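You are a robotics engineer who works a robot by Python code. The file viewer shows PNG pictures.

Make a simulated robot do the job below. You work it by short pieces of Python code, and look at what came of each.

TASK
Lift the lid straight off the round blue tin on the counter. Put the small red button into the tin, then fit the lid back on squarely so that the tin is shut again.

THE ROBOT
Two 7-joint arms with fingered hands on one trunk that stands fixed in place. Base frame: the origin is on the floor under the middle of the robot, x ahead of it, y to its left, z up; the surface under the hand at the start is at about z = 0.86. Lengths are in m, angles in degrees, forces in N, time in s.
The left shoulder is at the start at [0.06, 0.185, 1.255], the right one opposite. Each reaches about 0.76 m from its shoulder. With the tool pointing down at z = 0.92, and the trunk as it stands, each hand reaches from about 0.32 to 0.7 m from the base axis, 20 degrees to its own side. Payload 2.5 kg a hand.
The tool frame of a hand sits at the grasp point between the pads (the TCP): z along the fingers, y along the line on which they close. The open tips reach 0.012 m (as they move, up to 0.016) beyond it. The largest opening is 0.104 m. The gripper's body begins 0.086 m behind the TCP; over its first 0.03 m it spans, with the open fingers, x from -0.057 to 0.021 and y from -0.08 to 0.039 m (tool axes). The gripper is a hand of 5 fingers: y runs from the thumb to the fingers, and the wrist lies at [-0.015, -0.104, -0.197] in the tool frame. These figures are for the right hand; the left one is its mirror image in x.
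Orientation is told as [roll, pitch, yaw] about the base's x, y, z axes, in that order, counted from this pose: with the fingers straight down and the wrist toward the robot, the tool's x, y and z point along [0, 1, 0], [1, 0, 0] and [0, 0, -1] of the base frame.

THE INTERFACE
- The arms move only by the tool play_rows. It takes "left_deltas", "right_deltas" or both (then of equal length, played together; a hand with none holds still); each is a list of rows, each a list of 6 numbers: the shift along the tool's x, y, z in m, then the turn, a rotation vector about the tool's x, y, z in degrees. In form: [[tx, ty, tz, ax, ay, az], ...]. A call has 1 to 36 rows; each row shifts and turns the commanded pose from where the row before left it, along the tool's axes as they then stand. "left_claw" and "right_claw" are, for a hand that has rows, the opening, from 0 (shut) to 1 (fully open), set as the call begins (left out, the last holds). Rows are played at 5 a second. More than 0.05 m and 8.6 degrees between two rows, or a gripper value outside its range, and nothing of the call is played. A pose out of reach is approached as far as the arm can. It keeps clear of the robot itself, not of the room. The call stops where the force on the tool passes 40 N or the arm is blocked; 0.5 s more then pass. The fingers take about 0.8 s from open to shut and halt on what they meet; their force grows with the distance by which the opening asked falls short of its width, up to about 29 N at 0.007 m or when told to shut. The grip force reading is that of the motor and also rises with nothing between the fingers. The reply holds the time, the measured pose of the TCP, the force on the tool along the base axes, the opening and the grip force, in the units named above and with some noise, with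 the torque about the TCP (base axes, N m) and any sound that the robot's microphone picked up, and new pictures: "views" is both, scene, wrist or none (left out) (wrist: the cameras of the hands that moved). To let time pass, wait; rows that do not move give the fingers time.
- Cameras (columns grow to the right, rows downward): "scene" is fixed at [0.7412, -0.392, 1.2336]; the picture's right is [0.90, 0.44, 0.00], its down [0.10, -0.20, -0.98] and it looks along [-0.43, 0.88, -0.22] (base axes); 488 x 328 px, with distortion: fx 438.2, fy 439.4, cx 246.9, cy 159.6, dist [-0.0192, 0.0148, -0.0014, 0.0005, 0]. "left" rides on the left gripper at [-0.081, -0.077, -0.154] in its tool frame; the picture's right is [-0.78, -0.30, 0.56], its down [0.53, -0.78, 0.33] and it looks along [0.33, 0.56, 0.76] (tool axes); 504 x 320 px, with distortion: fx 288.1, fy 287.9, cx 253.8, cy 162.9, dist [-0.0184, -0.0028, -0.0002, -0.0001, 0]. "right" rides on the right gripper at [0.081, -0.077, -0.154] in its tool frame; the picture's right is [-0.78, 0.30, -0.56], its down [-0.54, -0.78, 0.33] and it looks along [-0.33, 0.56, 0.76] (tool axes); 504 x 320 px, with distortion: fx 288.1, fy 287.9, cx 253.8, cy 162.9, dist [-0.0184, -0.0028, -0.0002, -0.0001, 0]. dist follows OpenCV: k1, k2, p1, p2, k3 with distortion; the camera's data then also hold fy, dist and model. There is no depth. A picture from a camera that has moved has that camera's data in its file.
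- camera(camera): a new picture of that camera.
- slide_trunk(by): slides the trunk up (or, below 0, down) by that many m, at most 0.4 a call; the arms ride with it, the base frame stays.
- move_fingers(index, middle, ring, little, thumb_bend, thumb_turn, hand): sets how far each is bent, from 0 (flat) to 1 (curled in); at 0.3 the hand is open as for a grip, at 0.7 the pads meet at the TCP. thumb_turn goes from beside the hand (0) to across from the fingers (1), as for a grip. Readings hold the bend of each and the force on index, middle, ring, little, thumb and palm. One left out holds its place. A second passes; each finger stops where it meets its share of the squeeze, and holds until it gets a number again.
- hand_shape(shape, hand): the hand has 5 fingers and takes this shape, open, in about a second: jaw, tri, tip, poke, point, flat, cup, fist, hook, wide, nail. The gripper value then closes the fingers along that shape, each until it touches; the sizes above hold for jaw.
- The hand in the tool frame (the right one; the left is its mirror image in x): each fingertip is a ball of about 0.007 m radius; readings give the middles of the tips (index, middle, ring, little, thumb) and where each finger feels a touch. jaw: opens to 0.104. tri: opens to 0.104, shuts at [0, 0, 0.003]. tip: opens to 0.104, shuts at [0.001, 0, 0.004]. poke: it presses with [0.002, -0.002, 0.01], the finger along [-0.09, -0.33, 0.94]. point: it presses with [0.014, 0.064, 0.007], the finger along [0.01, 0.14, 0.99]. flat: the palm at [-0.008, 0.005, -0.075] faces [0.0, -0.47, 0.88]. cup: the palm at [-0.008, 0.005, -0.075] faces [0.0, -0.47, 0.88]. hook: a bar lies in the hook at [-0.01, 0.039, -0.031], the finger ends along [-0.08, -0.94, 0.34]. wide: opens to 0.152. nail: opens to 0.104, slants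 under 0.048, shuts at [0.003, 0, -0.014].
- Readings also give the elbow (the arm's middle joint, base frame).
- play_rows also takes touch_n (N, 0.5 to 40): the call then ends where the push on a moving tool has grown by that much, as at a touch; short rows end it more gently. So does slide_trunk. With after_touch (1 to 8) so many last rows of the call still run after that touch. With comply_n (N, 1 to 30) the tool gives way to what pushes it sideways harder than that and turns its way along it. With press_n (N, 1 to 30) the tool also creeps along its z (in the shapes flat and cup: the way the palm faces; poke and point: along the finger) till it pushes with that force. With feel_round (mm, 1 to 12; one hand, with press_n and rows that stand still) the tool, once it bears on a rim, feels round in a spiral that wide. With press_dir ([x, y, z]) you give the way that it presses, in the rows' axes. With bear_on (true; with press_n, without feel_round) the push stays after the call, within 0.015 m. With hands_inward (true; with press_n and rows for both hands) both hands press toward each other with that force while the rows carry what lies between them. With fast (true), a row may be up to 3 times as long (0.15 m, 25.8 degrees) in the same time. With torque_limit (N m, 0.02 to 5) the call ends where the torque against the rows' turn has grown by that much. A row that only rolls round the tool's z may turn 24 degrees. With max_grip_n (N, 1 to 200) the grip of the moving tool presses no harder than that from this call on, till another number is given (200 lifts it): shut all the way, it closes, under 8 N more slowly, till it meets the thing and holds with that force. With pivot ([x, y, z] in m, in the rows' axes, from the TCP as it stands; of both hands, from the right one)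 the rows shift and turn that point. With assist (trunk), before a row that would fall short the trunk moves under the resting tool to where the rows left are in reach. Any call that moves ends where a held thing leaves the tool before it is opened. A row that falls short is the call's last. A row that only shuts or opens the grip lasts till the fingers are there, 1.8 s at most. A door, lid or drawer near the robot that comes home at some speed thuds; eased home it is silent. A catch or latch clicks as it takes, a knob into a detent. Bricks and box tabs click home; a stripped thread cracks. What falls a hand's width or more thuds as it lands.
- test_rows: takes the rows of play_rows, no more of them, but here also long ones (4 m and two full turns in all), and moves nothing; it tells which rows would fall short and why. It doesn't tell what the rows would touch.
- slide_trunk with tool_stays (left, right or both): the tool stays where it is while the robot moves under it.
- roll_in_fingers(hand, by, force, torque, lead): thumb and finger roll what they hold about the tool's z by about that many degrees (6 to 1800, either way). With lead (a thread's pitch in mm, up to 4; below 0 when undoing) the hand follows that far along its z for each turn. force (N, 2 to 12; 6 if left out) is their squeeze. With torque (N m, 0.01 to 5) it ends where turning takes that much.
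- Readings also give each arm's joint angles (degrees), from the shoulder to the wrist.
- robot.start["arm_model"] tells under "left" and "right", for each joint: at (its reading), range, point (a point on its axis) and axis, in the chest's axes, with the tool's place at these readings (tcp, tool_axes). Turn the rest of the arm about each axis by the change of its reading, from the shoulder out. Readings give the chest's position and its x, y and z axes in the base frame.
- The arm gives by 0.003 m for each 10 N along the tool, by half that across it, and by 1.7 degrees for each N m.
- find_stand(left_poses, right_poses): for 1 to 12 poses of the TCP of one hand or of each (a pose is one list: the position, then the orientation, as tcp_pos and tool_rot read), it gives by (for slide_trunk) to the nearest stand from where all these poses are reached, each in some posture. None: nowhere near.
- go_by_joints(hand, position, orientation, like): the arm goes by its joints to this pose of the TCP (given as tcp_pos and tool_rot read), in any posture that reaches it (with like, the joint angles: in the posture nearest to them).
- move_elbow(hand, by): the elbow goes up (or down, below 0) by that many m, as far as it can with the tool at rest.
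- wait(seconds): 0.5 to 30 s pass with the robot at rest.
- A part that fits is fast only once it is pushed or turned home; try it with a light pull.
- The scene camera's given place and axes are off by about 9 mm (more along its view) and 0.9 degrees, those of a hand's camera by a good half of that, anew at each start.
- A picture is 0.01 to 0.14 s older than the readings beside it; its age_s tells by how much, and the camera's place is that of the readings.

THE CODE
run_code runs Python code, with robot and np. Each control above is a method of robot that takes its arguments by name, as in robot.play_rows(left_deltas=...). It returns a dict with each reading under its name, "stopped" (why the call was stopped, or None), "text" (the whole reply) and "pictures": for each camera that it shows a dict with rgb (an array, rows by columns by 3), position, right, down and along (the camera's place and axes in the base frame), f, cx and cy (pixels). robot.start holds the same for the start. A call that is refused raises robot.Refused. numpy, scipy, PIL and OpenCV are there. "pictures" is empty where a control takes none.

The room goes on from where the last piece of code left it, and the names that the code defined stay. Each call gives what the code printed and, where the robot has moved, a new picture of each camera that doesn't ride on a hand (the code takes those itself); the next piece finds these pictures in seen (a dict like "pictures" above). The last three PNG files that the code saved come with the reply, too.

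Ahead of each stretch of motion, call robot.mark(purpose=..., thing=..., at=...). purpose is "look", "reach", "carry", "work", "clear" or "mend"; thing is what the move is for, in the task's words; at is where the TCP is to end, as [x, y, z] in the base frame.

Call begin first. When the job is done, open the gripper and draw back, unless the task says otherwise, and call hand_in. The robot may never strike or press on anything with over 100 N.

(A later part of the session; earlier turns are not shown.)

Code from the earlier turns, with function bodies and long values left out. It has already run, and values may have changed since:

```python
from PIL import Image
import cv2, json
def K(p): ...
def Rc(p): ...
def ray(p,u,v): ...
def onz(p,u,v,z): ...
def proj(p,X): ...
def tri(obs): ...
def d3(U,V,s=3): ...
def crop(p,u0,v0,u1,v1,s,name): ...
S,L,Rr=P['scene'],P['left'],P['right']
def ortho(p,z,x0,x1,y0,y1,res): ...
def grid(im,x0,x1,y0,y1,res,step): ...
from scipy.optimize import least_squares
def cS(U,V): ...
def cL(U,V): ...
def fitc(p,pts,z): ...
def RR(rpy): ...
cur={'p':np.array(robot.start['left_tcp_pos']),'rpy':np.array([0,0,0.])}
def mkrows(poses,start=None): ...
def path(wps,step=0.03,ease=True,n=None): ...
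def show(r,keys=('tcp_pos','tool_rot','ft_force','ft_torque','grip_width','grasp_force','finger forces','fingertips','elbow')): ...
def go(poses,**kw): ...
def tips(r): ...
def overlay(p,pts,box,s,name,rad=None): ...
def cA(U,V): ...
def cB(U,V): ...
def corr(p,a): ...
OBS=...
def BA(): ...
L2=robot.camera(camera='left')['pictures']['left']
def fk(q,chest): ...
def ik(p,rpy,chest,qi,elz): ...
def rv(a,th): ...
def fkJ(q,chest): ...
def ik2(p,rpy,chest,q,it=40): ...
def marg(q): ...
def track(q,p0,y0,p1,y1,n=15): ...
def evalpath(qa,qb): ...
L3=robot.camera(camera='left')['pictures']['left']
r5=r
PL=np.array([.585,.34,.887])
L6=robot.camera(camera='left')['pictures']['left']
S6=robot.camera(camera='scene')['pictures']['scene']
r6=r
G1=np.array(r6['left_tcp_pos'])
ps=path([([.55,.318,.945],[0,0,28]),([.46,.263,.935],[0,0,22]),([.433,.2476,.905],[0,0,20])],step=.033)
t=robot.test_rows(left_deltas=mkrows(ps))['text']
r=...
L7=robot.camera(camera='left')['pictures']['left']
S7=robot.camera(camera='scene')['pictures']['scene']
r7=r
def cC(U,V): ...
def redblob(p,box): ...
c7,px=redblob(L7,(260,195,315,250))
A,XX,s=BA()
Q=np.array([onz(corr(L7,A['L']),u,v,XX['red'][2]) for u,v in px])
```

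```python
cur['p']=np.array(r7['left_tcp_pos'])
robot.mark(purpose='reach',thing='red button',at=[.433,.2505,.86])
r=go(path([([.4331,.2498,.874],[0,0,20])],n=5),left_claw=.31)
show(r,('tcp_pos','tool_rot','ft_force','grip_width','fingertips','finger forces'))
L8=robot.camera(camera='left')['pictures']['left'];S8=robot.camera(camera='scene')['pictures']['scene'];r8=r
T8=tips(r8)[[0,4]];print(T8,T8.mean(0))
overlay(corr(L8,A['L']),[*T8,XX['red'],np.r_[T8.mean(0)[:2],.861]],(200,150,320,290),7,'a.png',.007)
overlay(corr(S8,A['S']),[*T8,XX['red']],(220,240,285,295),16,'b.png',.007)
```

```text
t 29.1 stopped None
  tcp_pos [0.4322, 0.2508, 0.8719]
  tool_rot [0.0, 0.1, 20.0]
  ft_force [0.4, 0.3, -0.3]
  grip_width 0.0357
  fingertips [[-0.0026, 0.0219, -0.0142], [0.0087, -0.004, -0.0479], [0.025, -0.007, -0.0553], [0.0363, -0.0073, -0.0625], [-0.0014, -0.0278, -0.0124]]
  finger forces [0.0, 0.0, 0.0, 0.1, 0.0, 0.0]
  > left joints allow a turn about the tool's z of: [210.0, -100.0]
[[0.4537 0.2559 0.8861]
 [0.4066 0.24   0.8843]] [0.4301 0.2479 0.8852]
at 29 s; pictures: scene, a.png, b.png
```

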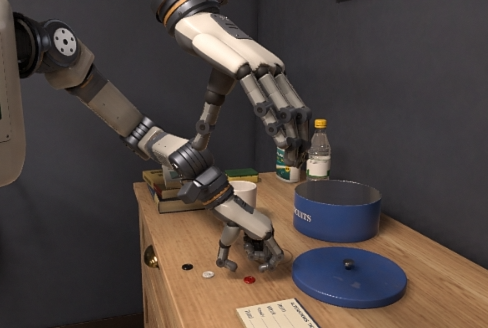

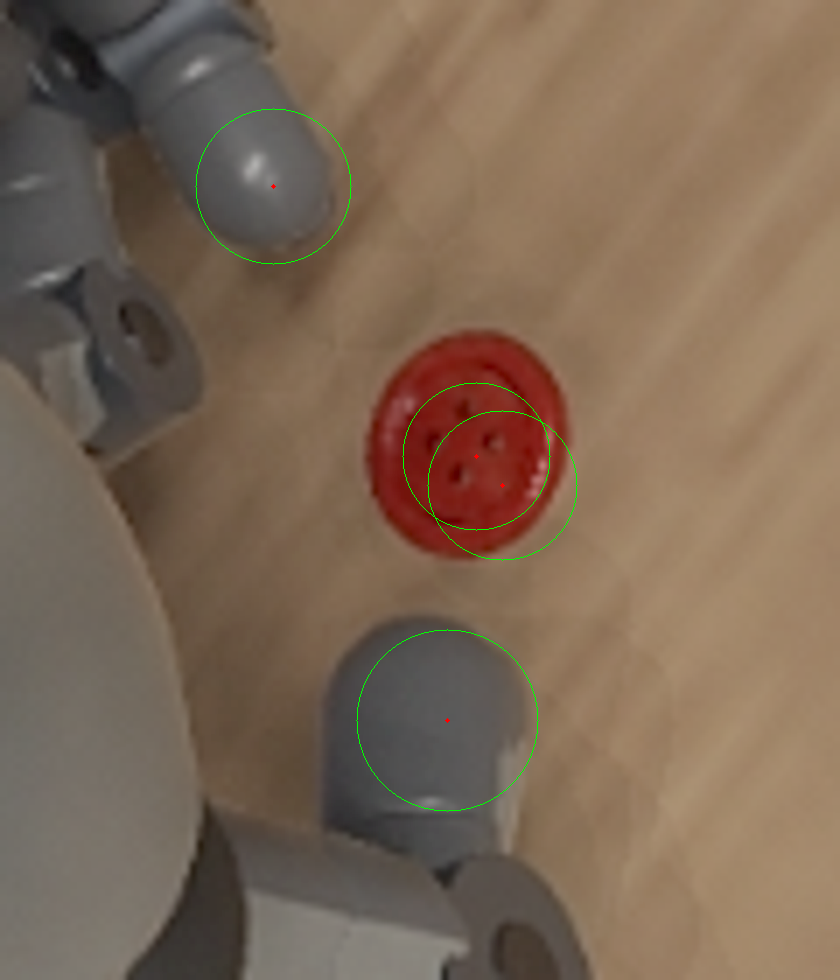

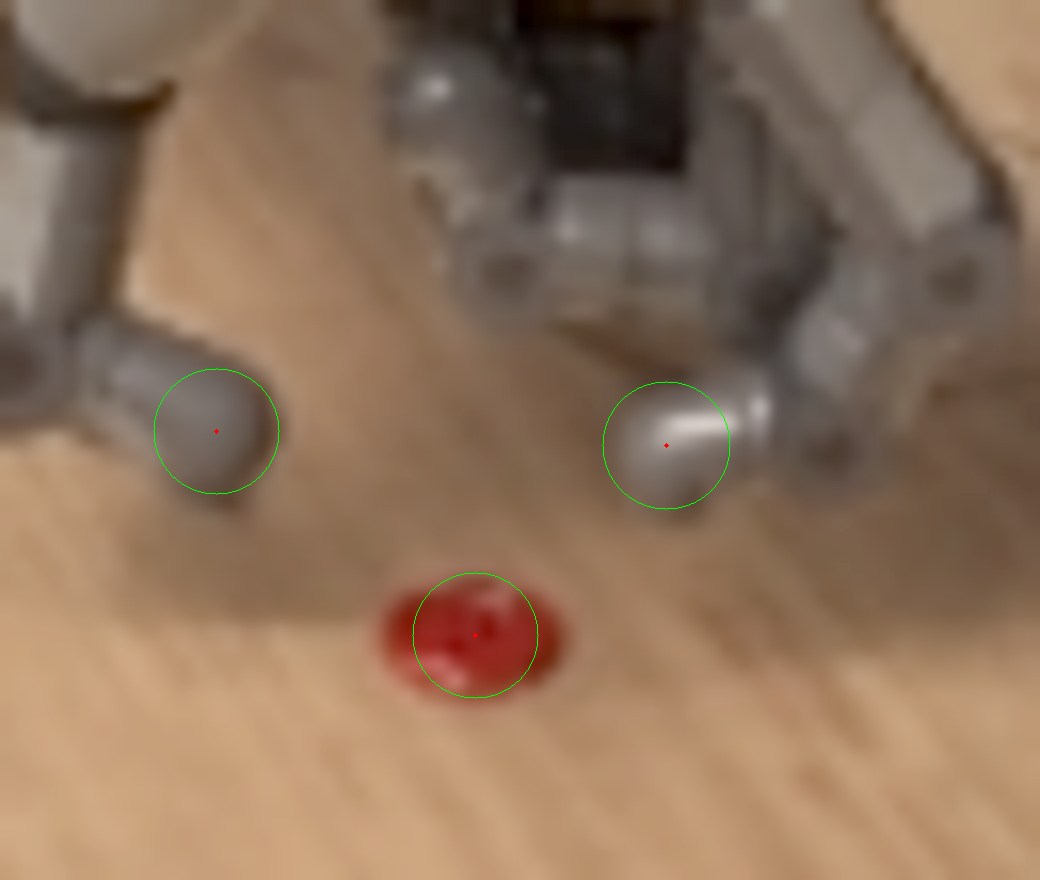

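```python
cur['p']=np.array(r8['left_tcp_pos'])
tg=cur['p']+[.0026,.0023,-.0135]
r=go(path([(cur['p']+[.0022,.002,-.006],[0,0,20]),(tg,[0,0,20])],n=3))
show(r,('tcp_pos','ft_force','finger forces'))
r=robot.play_rows(left_deltas=[[0]*6]*5,press_n=3)
show(r,('tcp_pos','tool_rot','ft_force','mean force','grip_width','fingertips','finger forces','touch'))
L9=robot.camera(camera='left')['pictures']['left'];S9=robot.camera(camera='scene')['pictures']['scene'];r9=r
T9=tips(r9)[[0,4]];print(T9,T9.mean(0))
overlay(corr(L9,A['L']),[*T9,XX['red']],(200,150,320,290),7,'a.png',.007)
overlay(corr(S9,A['S']),[*T9,XX['red']],(220,240,285,295),16,'b.png',.007)
```

```text
t 30.0 stopped None
  tcp_pos [0.4347, 0.253, 0.8576]
  ft_force [0.3, -0.2, -0.8]
  finger forces [0.0, 0.1, 0.1, 0.0, 0.1, 0.0]
  > left joints allow a turn about the tool's z of: [200.0, -170.0]
t 31.3 stopped None
  tcp_pos [0.4356, 0.2535, 0.8543]
  tool_rot [0.0, 0.1, 20.0]
  ft_force [-0.3, -0.2, 0.0]
  mean force [0.15, -0.07, -0.32]
  grip_width 0.0322
  fingertips [[-0.0019, 0.023, -0.0138], [0.0093, -0.0037, -0.0472], [0.0242, -0.0069, -0.0542], [0.0355, -0.008, -0.0608], [-0.0018, -0.0243, -0.0156]]
  finger forces [0.8, 0.1, 0.0, 0.1, 0.0, 0.0]
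  touch [[-0.006, 0.0185, -0.0071], None, None, None, None]
  > left joints allow a turn about the tool's z of: [200.0, -170.0]
[[0.4579 0.2596 0.8681]
 [0.4134 0.2435 0.8699]] [0.4356 0.2515 0.869 ]
at 31 s; pictures: scene, a.png, b.png
```

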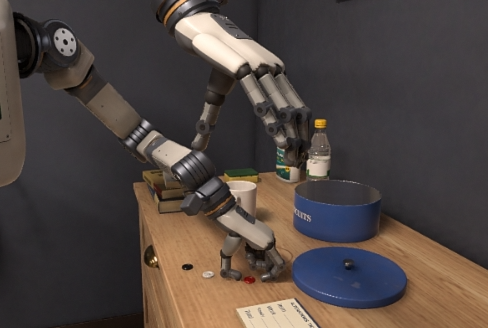

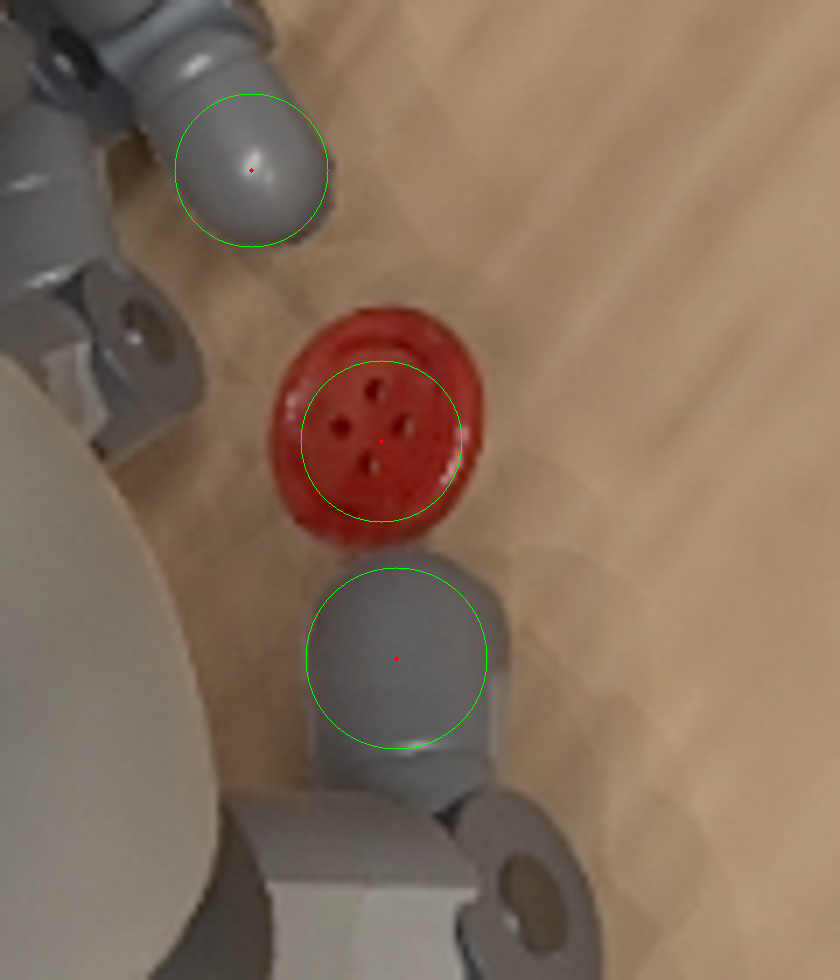

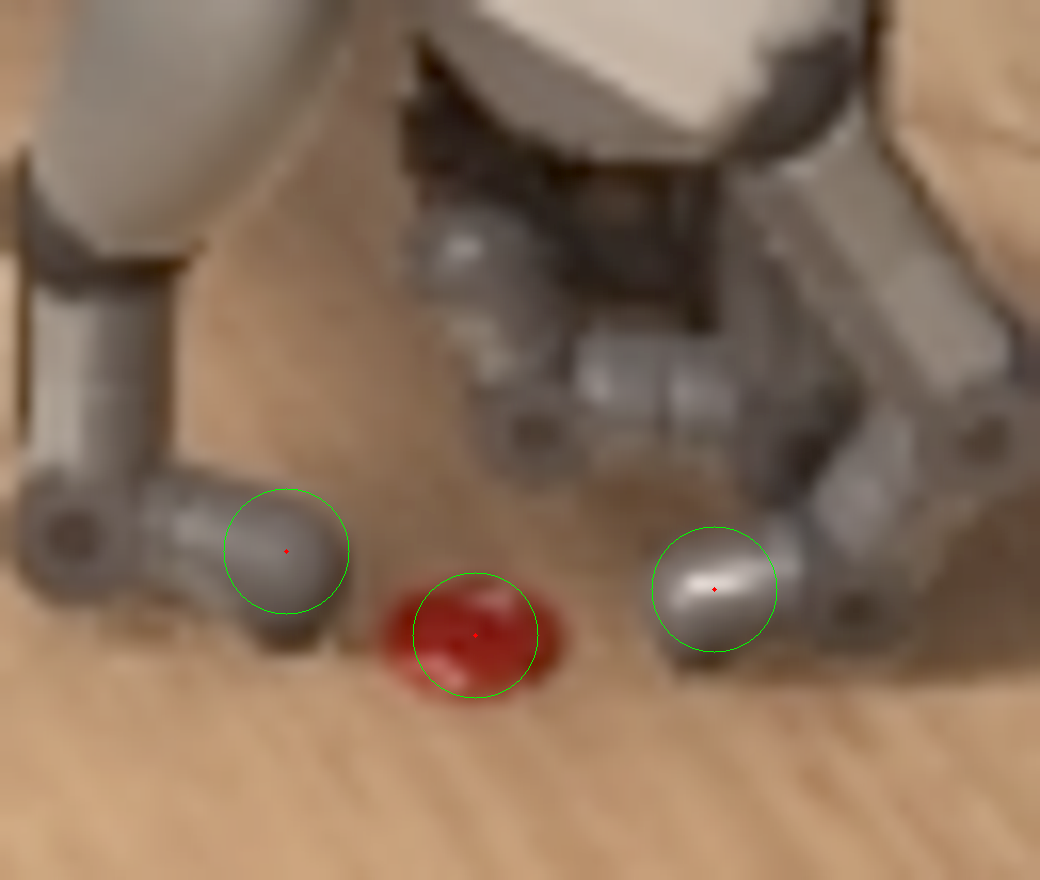

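```python
r=robot.play_rows(left_deltas=[[0,-.001,0,0,0,0]]*2+[[0]*6]*3,press_n=3)
show(r,('tcp_pos','ft_force','mean force','grip_width','fingertips','finger forces','touch'))
if r['left_finger forces'][0]>.4 and r['left_finger forces'][4]>.4:
    r=robot.play_rows(left_deltas=[[0]*6]*7,press_n=3,left_claw=0,max_grip_n=5)
    show(r,('tcp_pos','ft_force','mean force','grip_width','grasp_force','fingertips','finger forces','touch'))
L9=robot.camera(camera='left')['pictures']['left'];S9=robot.camera(camera='scene')['pictures']['scene'];r9=r
overlay(L9,[],(200,150,320,290),7,'a.png')
overlay(S9,[],(220,240,285,295),16,'b.png')
```

```text
t 32.7 stopped None
  tcp_pos [0.4328, 0.2518, 0.8533]
  ft_force [0.4, 0.9, 2.7]
  mean force [0.57, 0.53, 3.5]
  grip_width 0.0326
  fingertips [[-0.0019, 0.0244, -0.015], [0.0093, -0.0037, -0.0472], [0.0242, -0.0069, -0.0542], [0.0355, -0.008, -0.0608], [-0.0018, -0.0243, -0.0156]]
  finger forces [2.9, 0.0, 0.1, 0.0, 0.0, 0.0]
  touch [[-0.0062, 0.0196, -0.0056], None, None, None, None]
  > left joints allow a turn about the tool's z of: [200.0, -170.0]
at 33 s; pictures: scene, a.png, b.png
```

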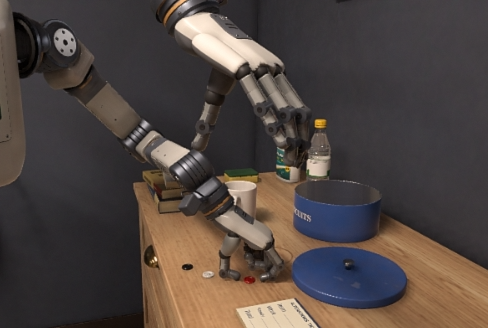

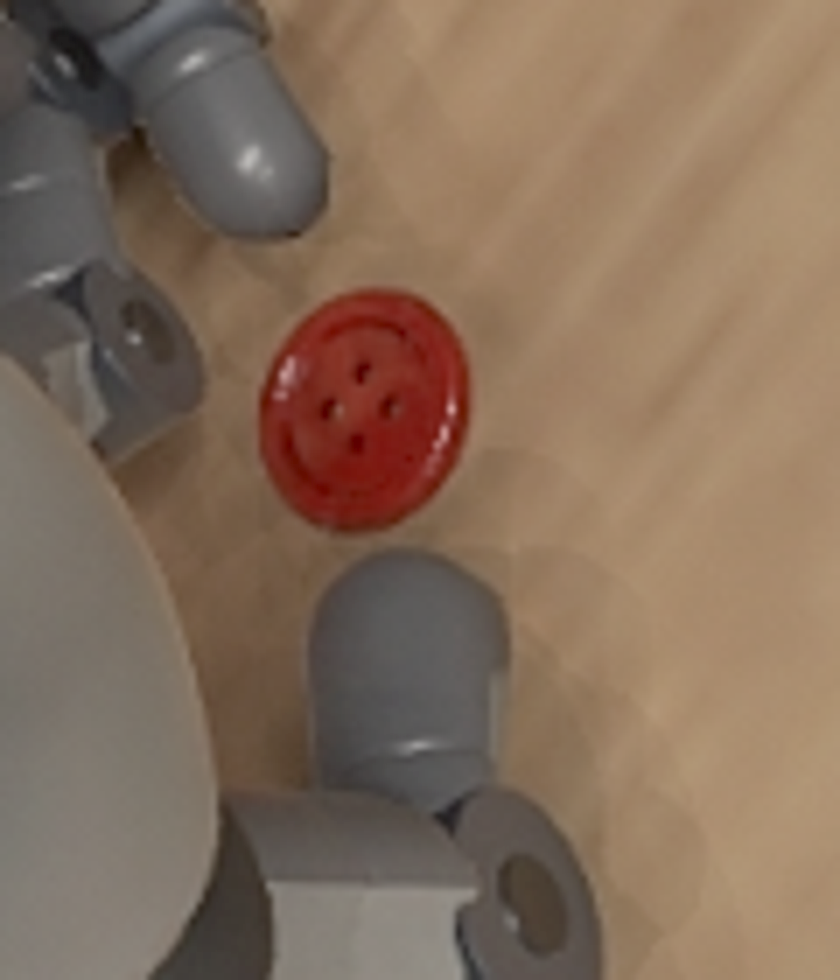

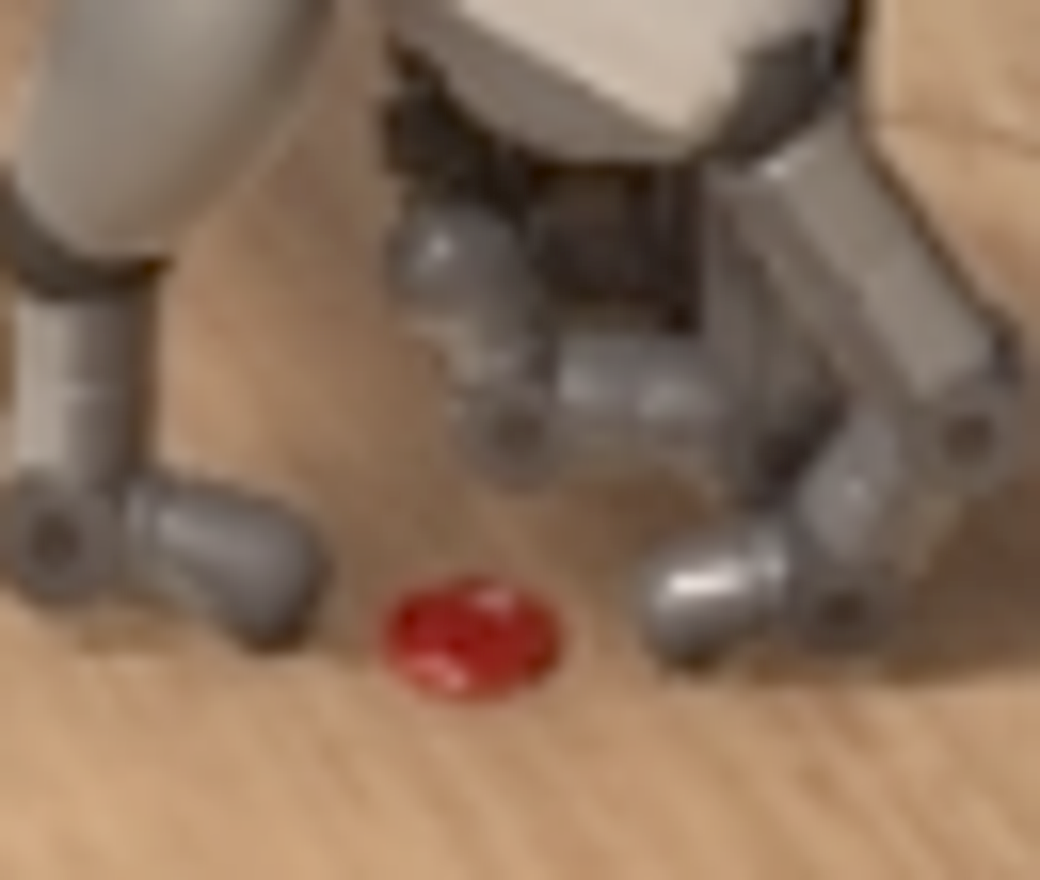

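```python
r=robot.play_rows(left_deltas=[[0]*6]*8,press_n=3,left_claw=0,max_grip_n=5)
show(r,('tcp_pos','ft_force','mean force','grip_width','grasp_force','fingertips','finger forces','touch'))
L9=robot.camera(camera='left')['pictures']['left'];S9=robot.camera(camera='scene')['pictures']['scene'];r9=r
overlay(L9,[],(200,150,320,290),7,'a.png')
overlay(S9,[],(220,240,285,295),16,'b.png')
```

```text
t 35.6 stopped None
  tcp_pos [0.4332, 0.2507, 0.8534]
  ft_force [-1.4, -0.2, 3.2]
  mean force [-0.05, 0.35, 3.16]
  grip_width 0.0161
  grasp_force 4.4
  fingertips [[-0.0026, 0.0155, -0.0142], [0.0081, -0.0022, -0.0571], [0.0252, -0.0063, -0.0645], [0.0366, -0.0055, -0.0687], [-0.0034, -0.0178, -0.0143]]
  finger forces [5.7, 0.1, 0.1, 0.1, 6.6, 0.0]
  touch [[-0.0009, 0.0101, -0.0091], None, None, None, [-0.0008, -0.0116, -0.0084]]
  > left joints allow a turn about the tool's z of: [200.0, -170.0]
at 36 s; pictures: scene, a.png, b.png
```

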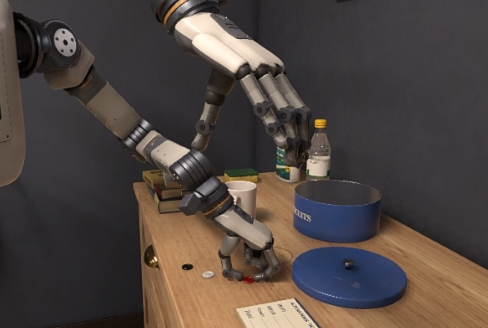

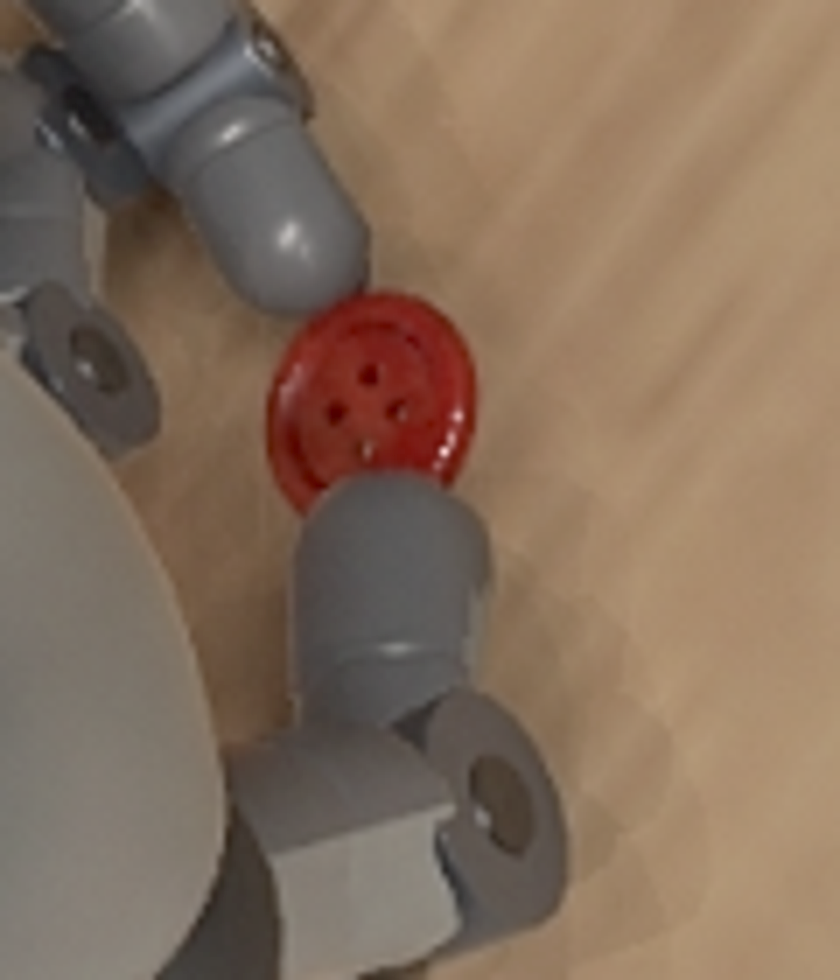

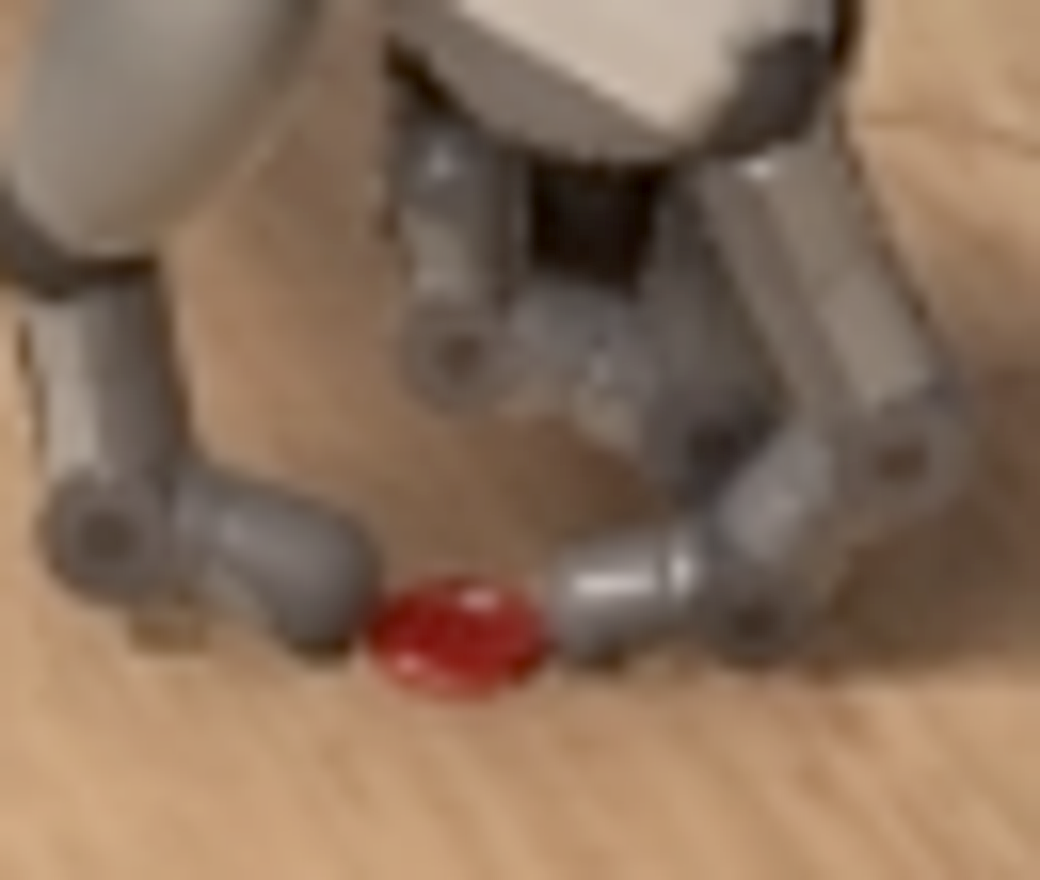

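```python
cur['p']=np.array(r9['left_tcp_pos']);B0=cur['p'].copy()
robot.mark(purpose='carry',thing='red button',at=[.50,.57,.862])
r=go([(B0+[0,0,.008*i],cur['rpy']) for i in range(1,5)])
show(r,('tcp_pos','tool_rot','ft_force','grip_width','grasp_force','fingertips','finger forces','touch'))
L10=robot.camera(camera='left')['pictures']['left'];S10=robot.camera(camera='scene')['pictures']['scene'];r10=r
overlay(L10,[],(200,150,320,290),7,'a.png')
overlay(S10,[],(220,230,285,295),14,'b.png')
cur['p']=np.array(r10['left_tcp_pos'])
ps=path([([.44,.30,.955],[0,0,22]),([.47,.44,1.0],[0,0,27]),([.498,.562,.985],[0,0,30])],step=.03)
print(len(ps),robot.test_rows(left_deltas=mkrows(ps+path([([.498,.566,.858],[0,0,30])],n=2)[-1:]))['text'])
```

```text
t 36.7 stopped None
  tcp_pos [0.4339, 0.2534, 0.8849]
  tool_rot [0.1, 0.1, 20.0]
  ft_force [0.3, -0.3, -0.9]
  grip_width 0.0158
  grasp_force 4.7
  fingertips [[-0.0026, 0.0155, -0.0142], [0.0088, -0.0027, -0.0573], [0.0252, -0.0063, -0.0645], [0.0366, -0.0055, -0.0687], [-0.0034, -0.0178, -0.0143]]
  finger forces [4.9, 0.1, 0.0, 0.0, 4.9, 0.0]
  touch [[-0.0008, 0.0103, -0.0078], None, None, None, [-0.001, -0.0125, -0.008]]
  > left joints allow a turn about the tool's z of: [210.0, -60.0]
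16 every row is in reach
left fingertips at the last pose, as now bent (base frame): [[0.512, 0.57, 0.872], [0.491, 0.571, 0.915], [0.48, 0.584, 0.922], [0.474, 0.594, 0.927], [0.484, 0.554, 0.873]]
at 37 s; pictures: scene, a.png, b.png
```

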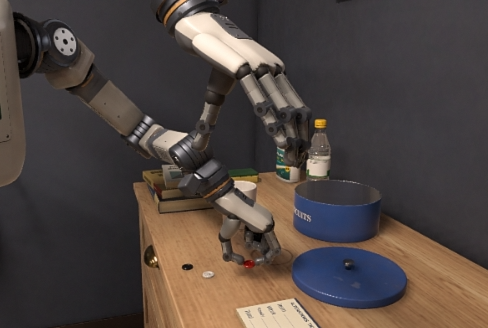

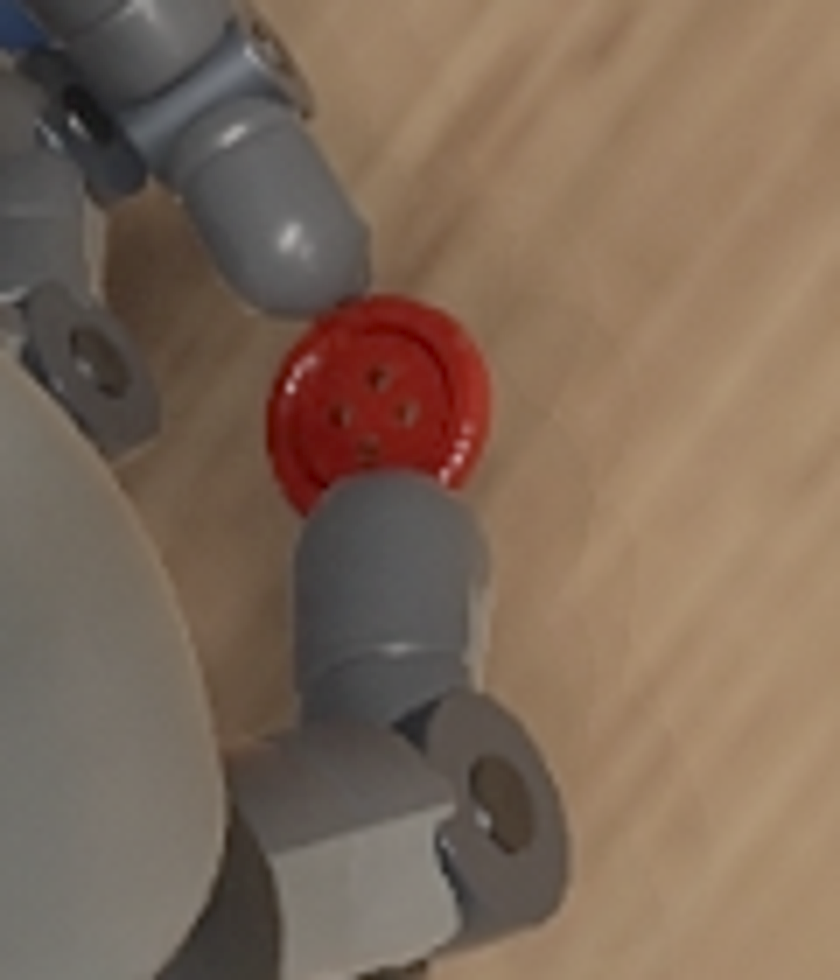

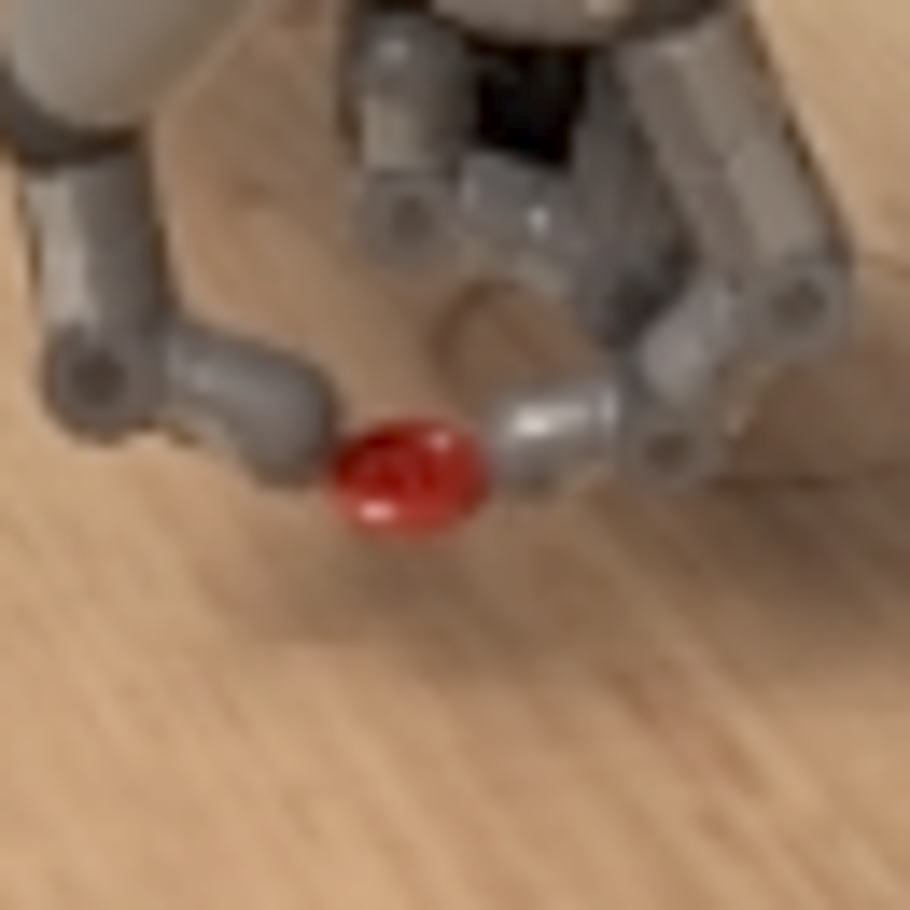

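```python
robot.mark(purpose='carry',thing='red button',at=[.513,.567,.86])
ps=path([([.442,.30,.955],[0,0,22]),([.478,.44,.995],[0,0,27]),([.513,.567,.975],[0,0,30])],step=.03)
t=robot.test_rows(left_deltas=mkrows(ps+[([.513,.567,z],[0,0,30]) for z in np.arange(.955,.85,-.02)]))['text'];print(t)
if t.startswith('every'):
    r=go(ps)
    show(r,('tcp_pos','tool_rot','ft_force','grip_width','grasp_force','finger forces','joint angles','elbow'))
    L11=robot.camera(camera='left')['pictures']['left'];S11=robot.camera(camera='scene')['pictures']['scene'];r11=r
    overlay(L11,[],(0,0,504,320),3,'a.png');overlay(S11,[],(280,130,400,250),8,'b.png')
```

```text
every row is in reach
left fingertips at the last pose, as now bent (base frame): [[0.527, 0.571, 0.869], [0.506, 0.571, 0.912], [0.495, 0.585, 0.919], [0.489, 0.595, 0.924], [0.5, 0.555, 0.87]]
t 38.4 stopped stopped in row 7 (left hand): the held thing left the tool; the commanded pose is now the measured one
  tcp_pos [0.443, 0.3129, 0.9638]
  tool_rot [0.0, 0.1, 22.2]
  ft_force [0.1, -0.3, -0.7]
  grip_width 0.0012
  grasp_force 0.1
  finger forces [0.0, 0.1, 0.1, 0.0, 0.0, 0.0]
  joint angles [14.7, 57.6, -18.1, 116.1, 31.4, -80.3, 53.7]
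  elbow [0.1146, 0.4088, 1.1124]
  > left joints allow a turn about the tool's z of: [200.0, -120.0]
  > heard: thud
  > stopped in row 7 (left hand): the held thing left the tool; the commanded pose is now the measured one
at 38 s; pictures: scene, a.png, b.png
```

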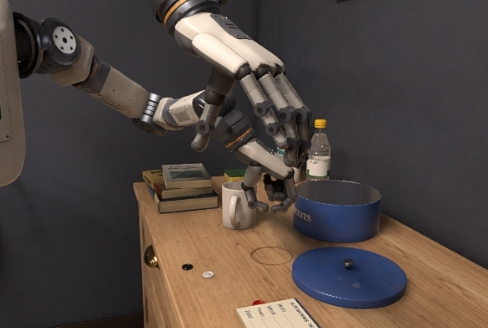

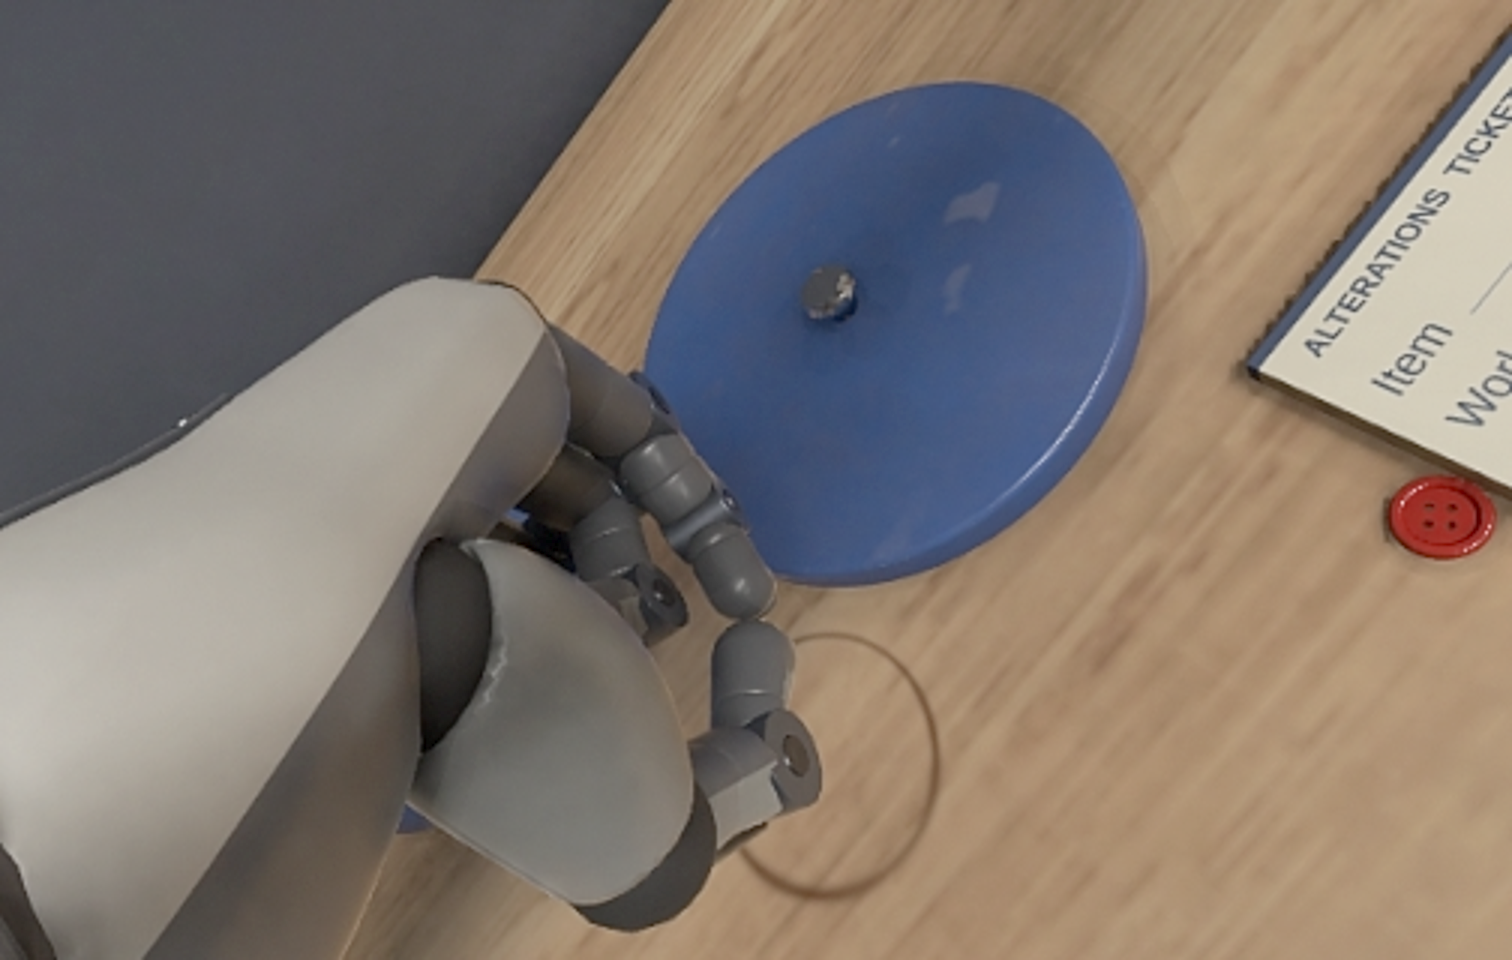

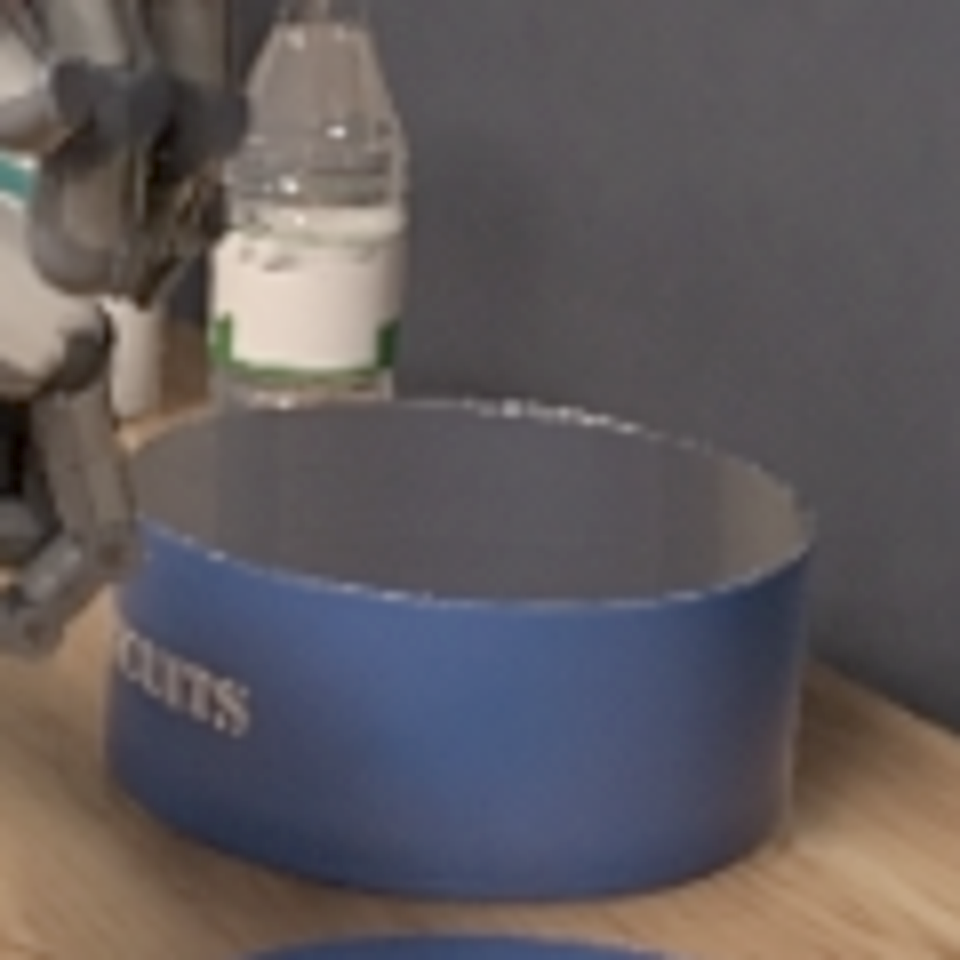

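```python
def big(p,box,s):
    u0,v0,u1,v1=box;return np.array(Image.fromarray(p['rgb'][v0:v1,u0:u1]).resize(((u1-u0)*s,(v1-v0)*s),Image.BICUBIC))
def edge(p,box,s=6,vmax=None):
    im=big(p,box,s).astype(float);m=((im[...,0]>2.0*im[...,1])&(im[...,0]>45)).astype('u1')
    c=max(cv2.findContours(m,cv2.RETR_EXTERNAL,cv2.CHAIN_APPROX_NONE)[0],key=len)
    h=cv2.convexHull(c)[:,0].astype(float)
    return np.c_[box[0]+(h[:,0]+.5)/s-.5,box[1]+(h[:,1]+.5)/s-.5]
def totool(r,X): return (np.array(X)-np.array(r['left_tcp_pos']))@RR(r['left_tool_rot'])
for nm,p,rr in (('closed',L9,r9),('lifted',L10,r10)):
    e=edge(p,(225,180,285,235));pc=corr(p,A['L'])
    print(nm,cv2.fitEllipse(e.astype('f4')))
    if nm=='closed':
        for z in (.861,.862,.863):
            c=fitc(pc,e,z);print(z,c,totool(rr,[*c[0][:2],z]))
e=edge(L11,(450,150,504,195));c11=cv2.fitEllipse(e.astype('f4'))[0]
print(fitc(corr(L11,A['L']),e,.8615),c11)
print('pad',onz(corr(L11,A['L']),*d3(1252,368),.866),onz(corr(L11,A['L']),*d3(1500,484),.866),XX['pad1'],XX['pad2'])
print('knob',onz(corr(L11,A['L']),*d3(829,292),.888))
crop(L11,400,105,504,205,9,'a.png');crop(S11,230,280,300,328,14,'b.png')
Image.fromarray(np.hstack([big(L9,(225,170,290,245),10),big(L10,(225,170,290,245),10)])).save('c.png')
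```

```text
closed ((252.48886108398438, 208.50636291503906), (30.173707962036133, 36.00404739379883), 16.805770874023438)
0.861 (array([0.4328, 0.2503, 0.011 ]), np.float64(0.00024103469763546326)) [-0.0003 -0.0005 -0.0076]
0.862 (array([0.4325, 0.2496, 0.0109]), np.float64(0.00023931823064565725)) [-0.0008 -0.0011 -0.0086]
0.863 (array([0.4322, 0.2489, 0.0108]), np.float64(0.00023760176365584645)) [-0.0013 -0.0016 -0.0096]
lifted ((253.4357147216797, 208.976318359375), (31.92014503479004, 35.89262390136719), 25.420032501220703)
(array([0.4809, 0.1857, 0.011 ]), np.float64(0.0002743837694659868)) (480.303955078125, 171.50994873046875)
pad [0.5296 0.2177 0.866 ] [0.4848 0.1734 0.866 ] [0.5303 0.2195 0.8657] [0.4587 0.1487 0.8659]
knob [0.5875 0.3396 0.888 ]
at 38 s; pictures: a.png, b.png, c.png
```

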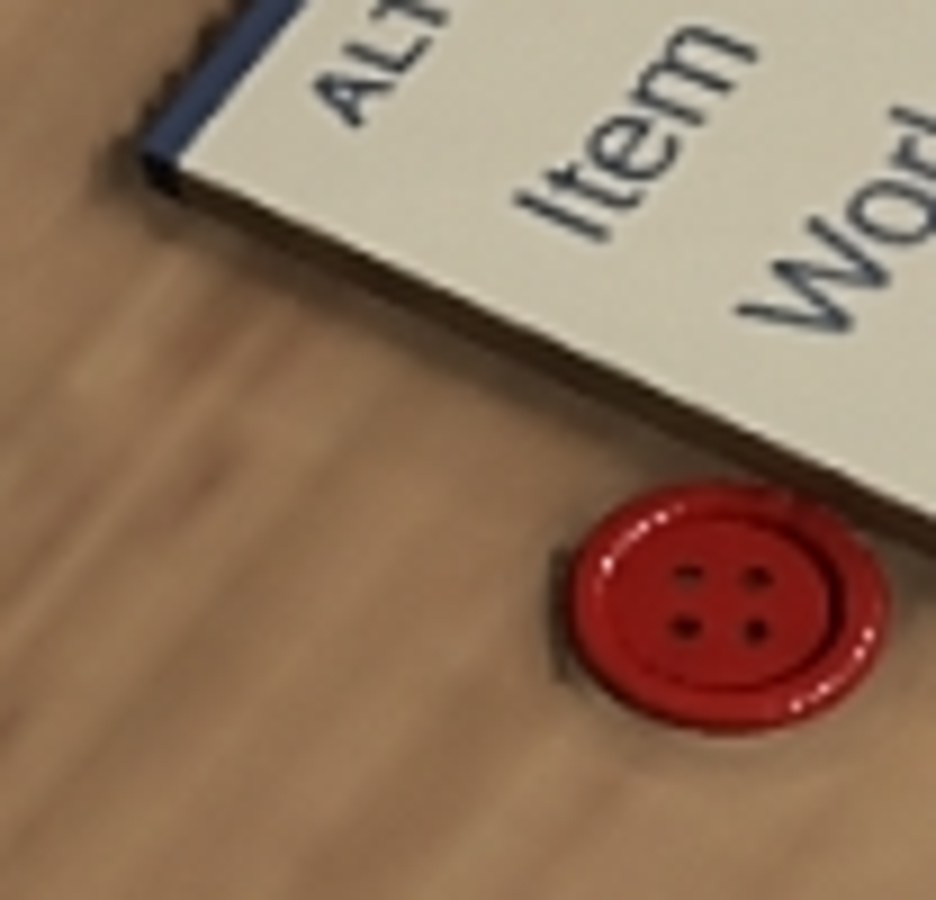

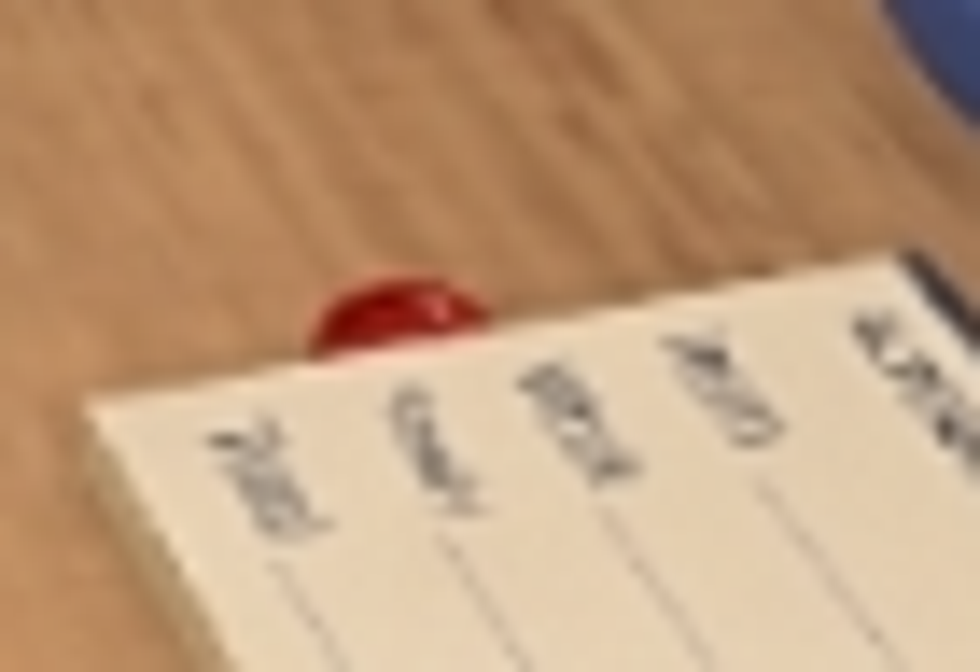

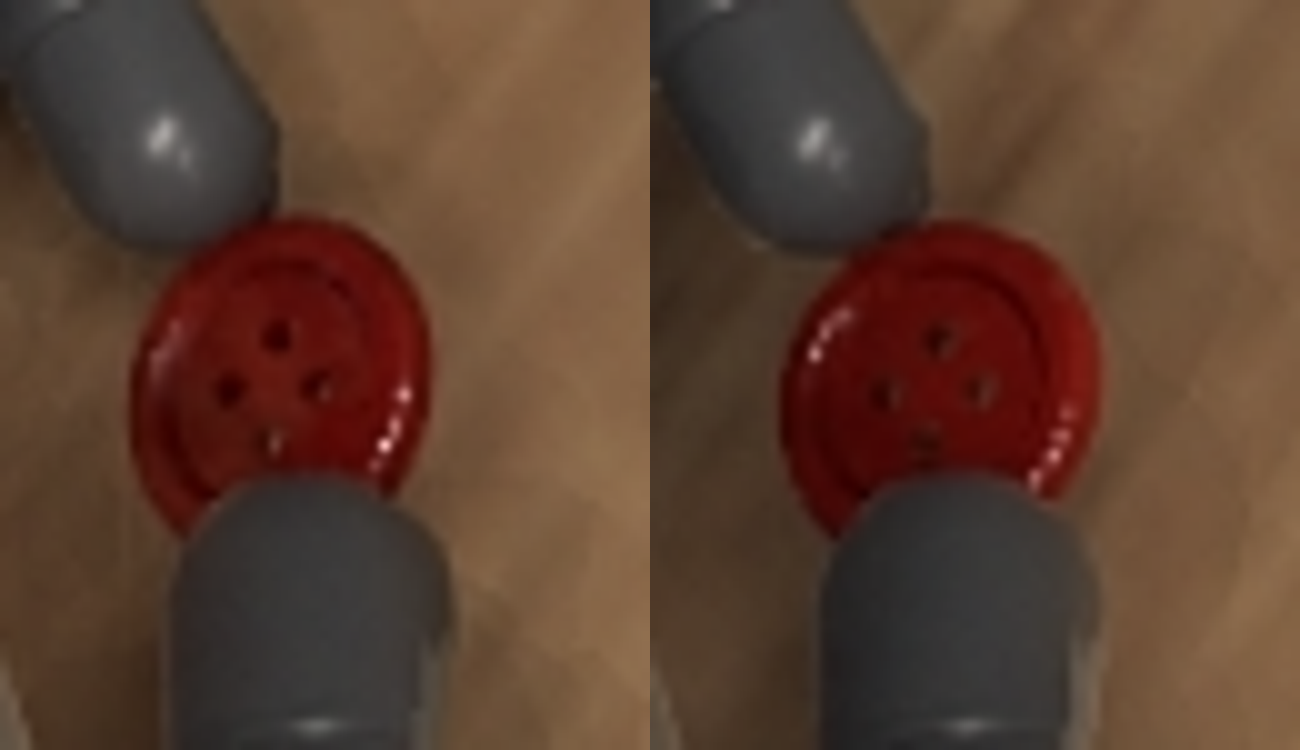

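```python
def cD(U,V): return (200+(U+.5)/7-.5,150+(V+.5)/7-.5)
def cE(U,V): return (220+(U+.5)/16-.5,240+(V+.5)/16-.5)
pl,psn=corr(L9,A['L']),corr(S9,A['S'])
for n,a,b in [('thumb IP cap',(500,803),(102,538)),('index DIP cap',(265,50),(762,620)),('middle DIP cap',(97,360),(458,352))]:
    X,e=tri([(pl,*cD(*a)),(psn,*cE(*b))]);print(n,totool(r9,X),X,np.round(e,4))
# roll of the button after the lift
e=edge(L10,(225,180,285,235));pc=corr(L10,A['L']);Rt=RR(r10['left_tool_rot']);pt=np.array(r10['left_tcp_pos'])
e=e[~((e[:,1]>216.5)&(e[:,0]>243)&(e[:,0]<265))]
def f(a):
    n=Rt@np.array([np.sin(a[3])*np.cos(a[4]),np.sin(a[4]),np.cos(a[3])*np.cos(a[4])]);c=pt+Rt@a[:3];res=[]
    for u,v in e:
        o,d=ray(pc,u,v);X=o+d*((c-o)@n)/(d@n);res.append((np.linalg.norm(X-c)-.0109)/.0002)
    return np.r_[res,(a[2]+.008)/.001]
s=least_squares(f,[0,0,-.008,.1,0]);print(s.x[:3],np.degrees(s.x[3:]))
im=big(L11,(215,155,290,270),9);Image.fromarray((255*(im/255.)**.6).astype('u1')).save('a.png')
im=big(S11,(240,180,300,220),18);Image.fromarray((255*(im/255.)**.7).astype('u1')).save('b.png')
print(r11['left_fingertips'],r11['left_bend'],r10['left_bend'],r9['left_bend'])
```

```text
thumb IP cap [-0.0079 -0.0398 -0.0214] [0.3985 0.2296 0.875 ] [0.0007 0.0007]
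index DIP cap [-0.0062  0.032  -0.015 ] [0.4655 0.2558 0.8682] [0.0003 0.0003]
middle DIP cap [ 0.0026 -0.0025 -0.0401] [0.4301 0.2524 0.8935] [0.0001 0.0001]
[-0.0009 -0.0011 -0.0065] [7.6554 4.8934]
[[-0.004, 0.0054, -0.0133], [0.0082, -0.0045, -0.0467], [0.0253, -0.0075, -0.0546], [0.0362, -0.0075, -0.0616], [-0.0018, -0.0106, -0.0152]] [0.75, 0.93, 0.95, 0.96, 0.5, 1.0] [0.73, 1.0, 1.0, 1.0, 0.5, 1.0] [0.73, 1.0, 1.0, 1.0, 0.5, 1.0]
at 38 s; pictures: a.png, b.png
```

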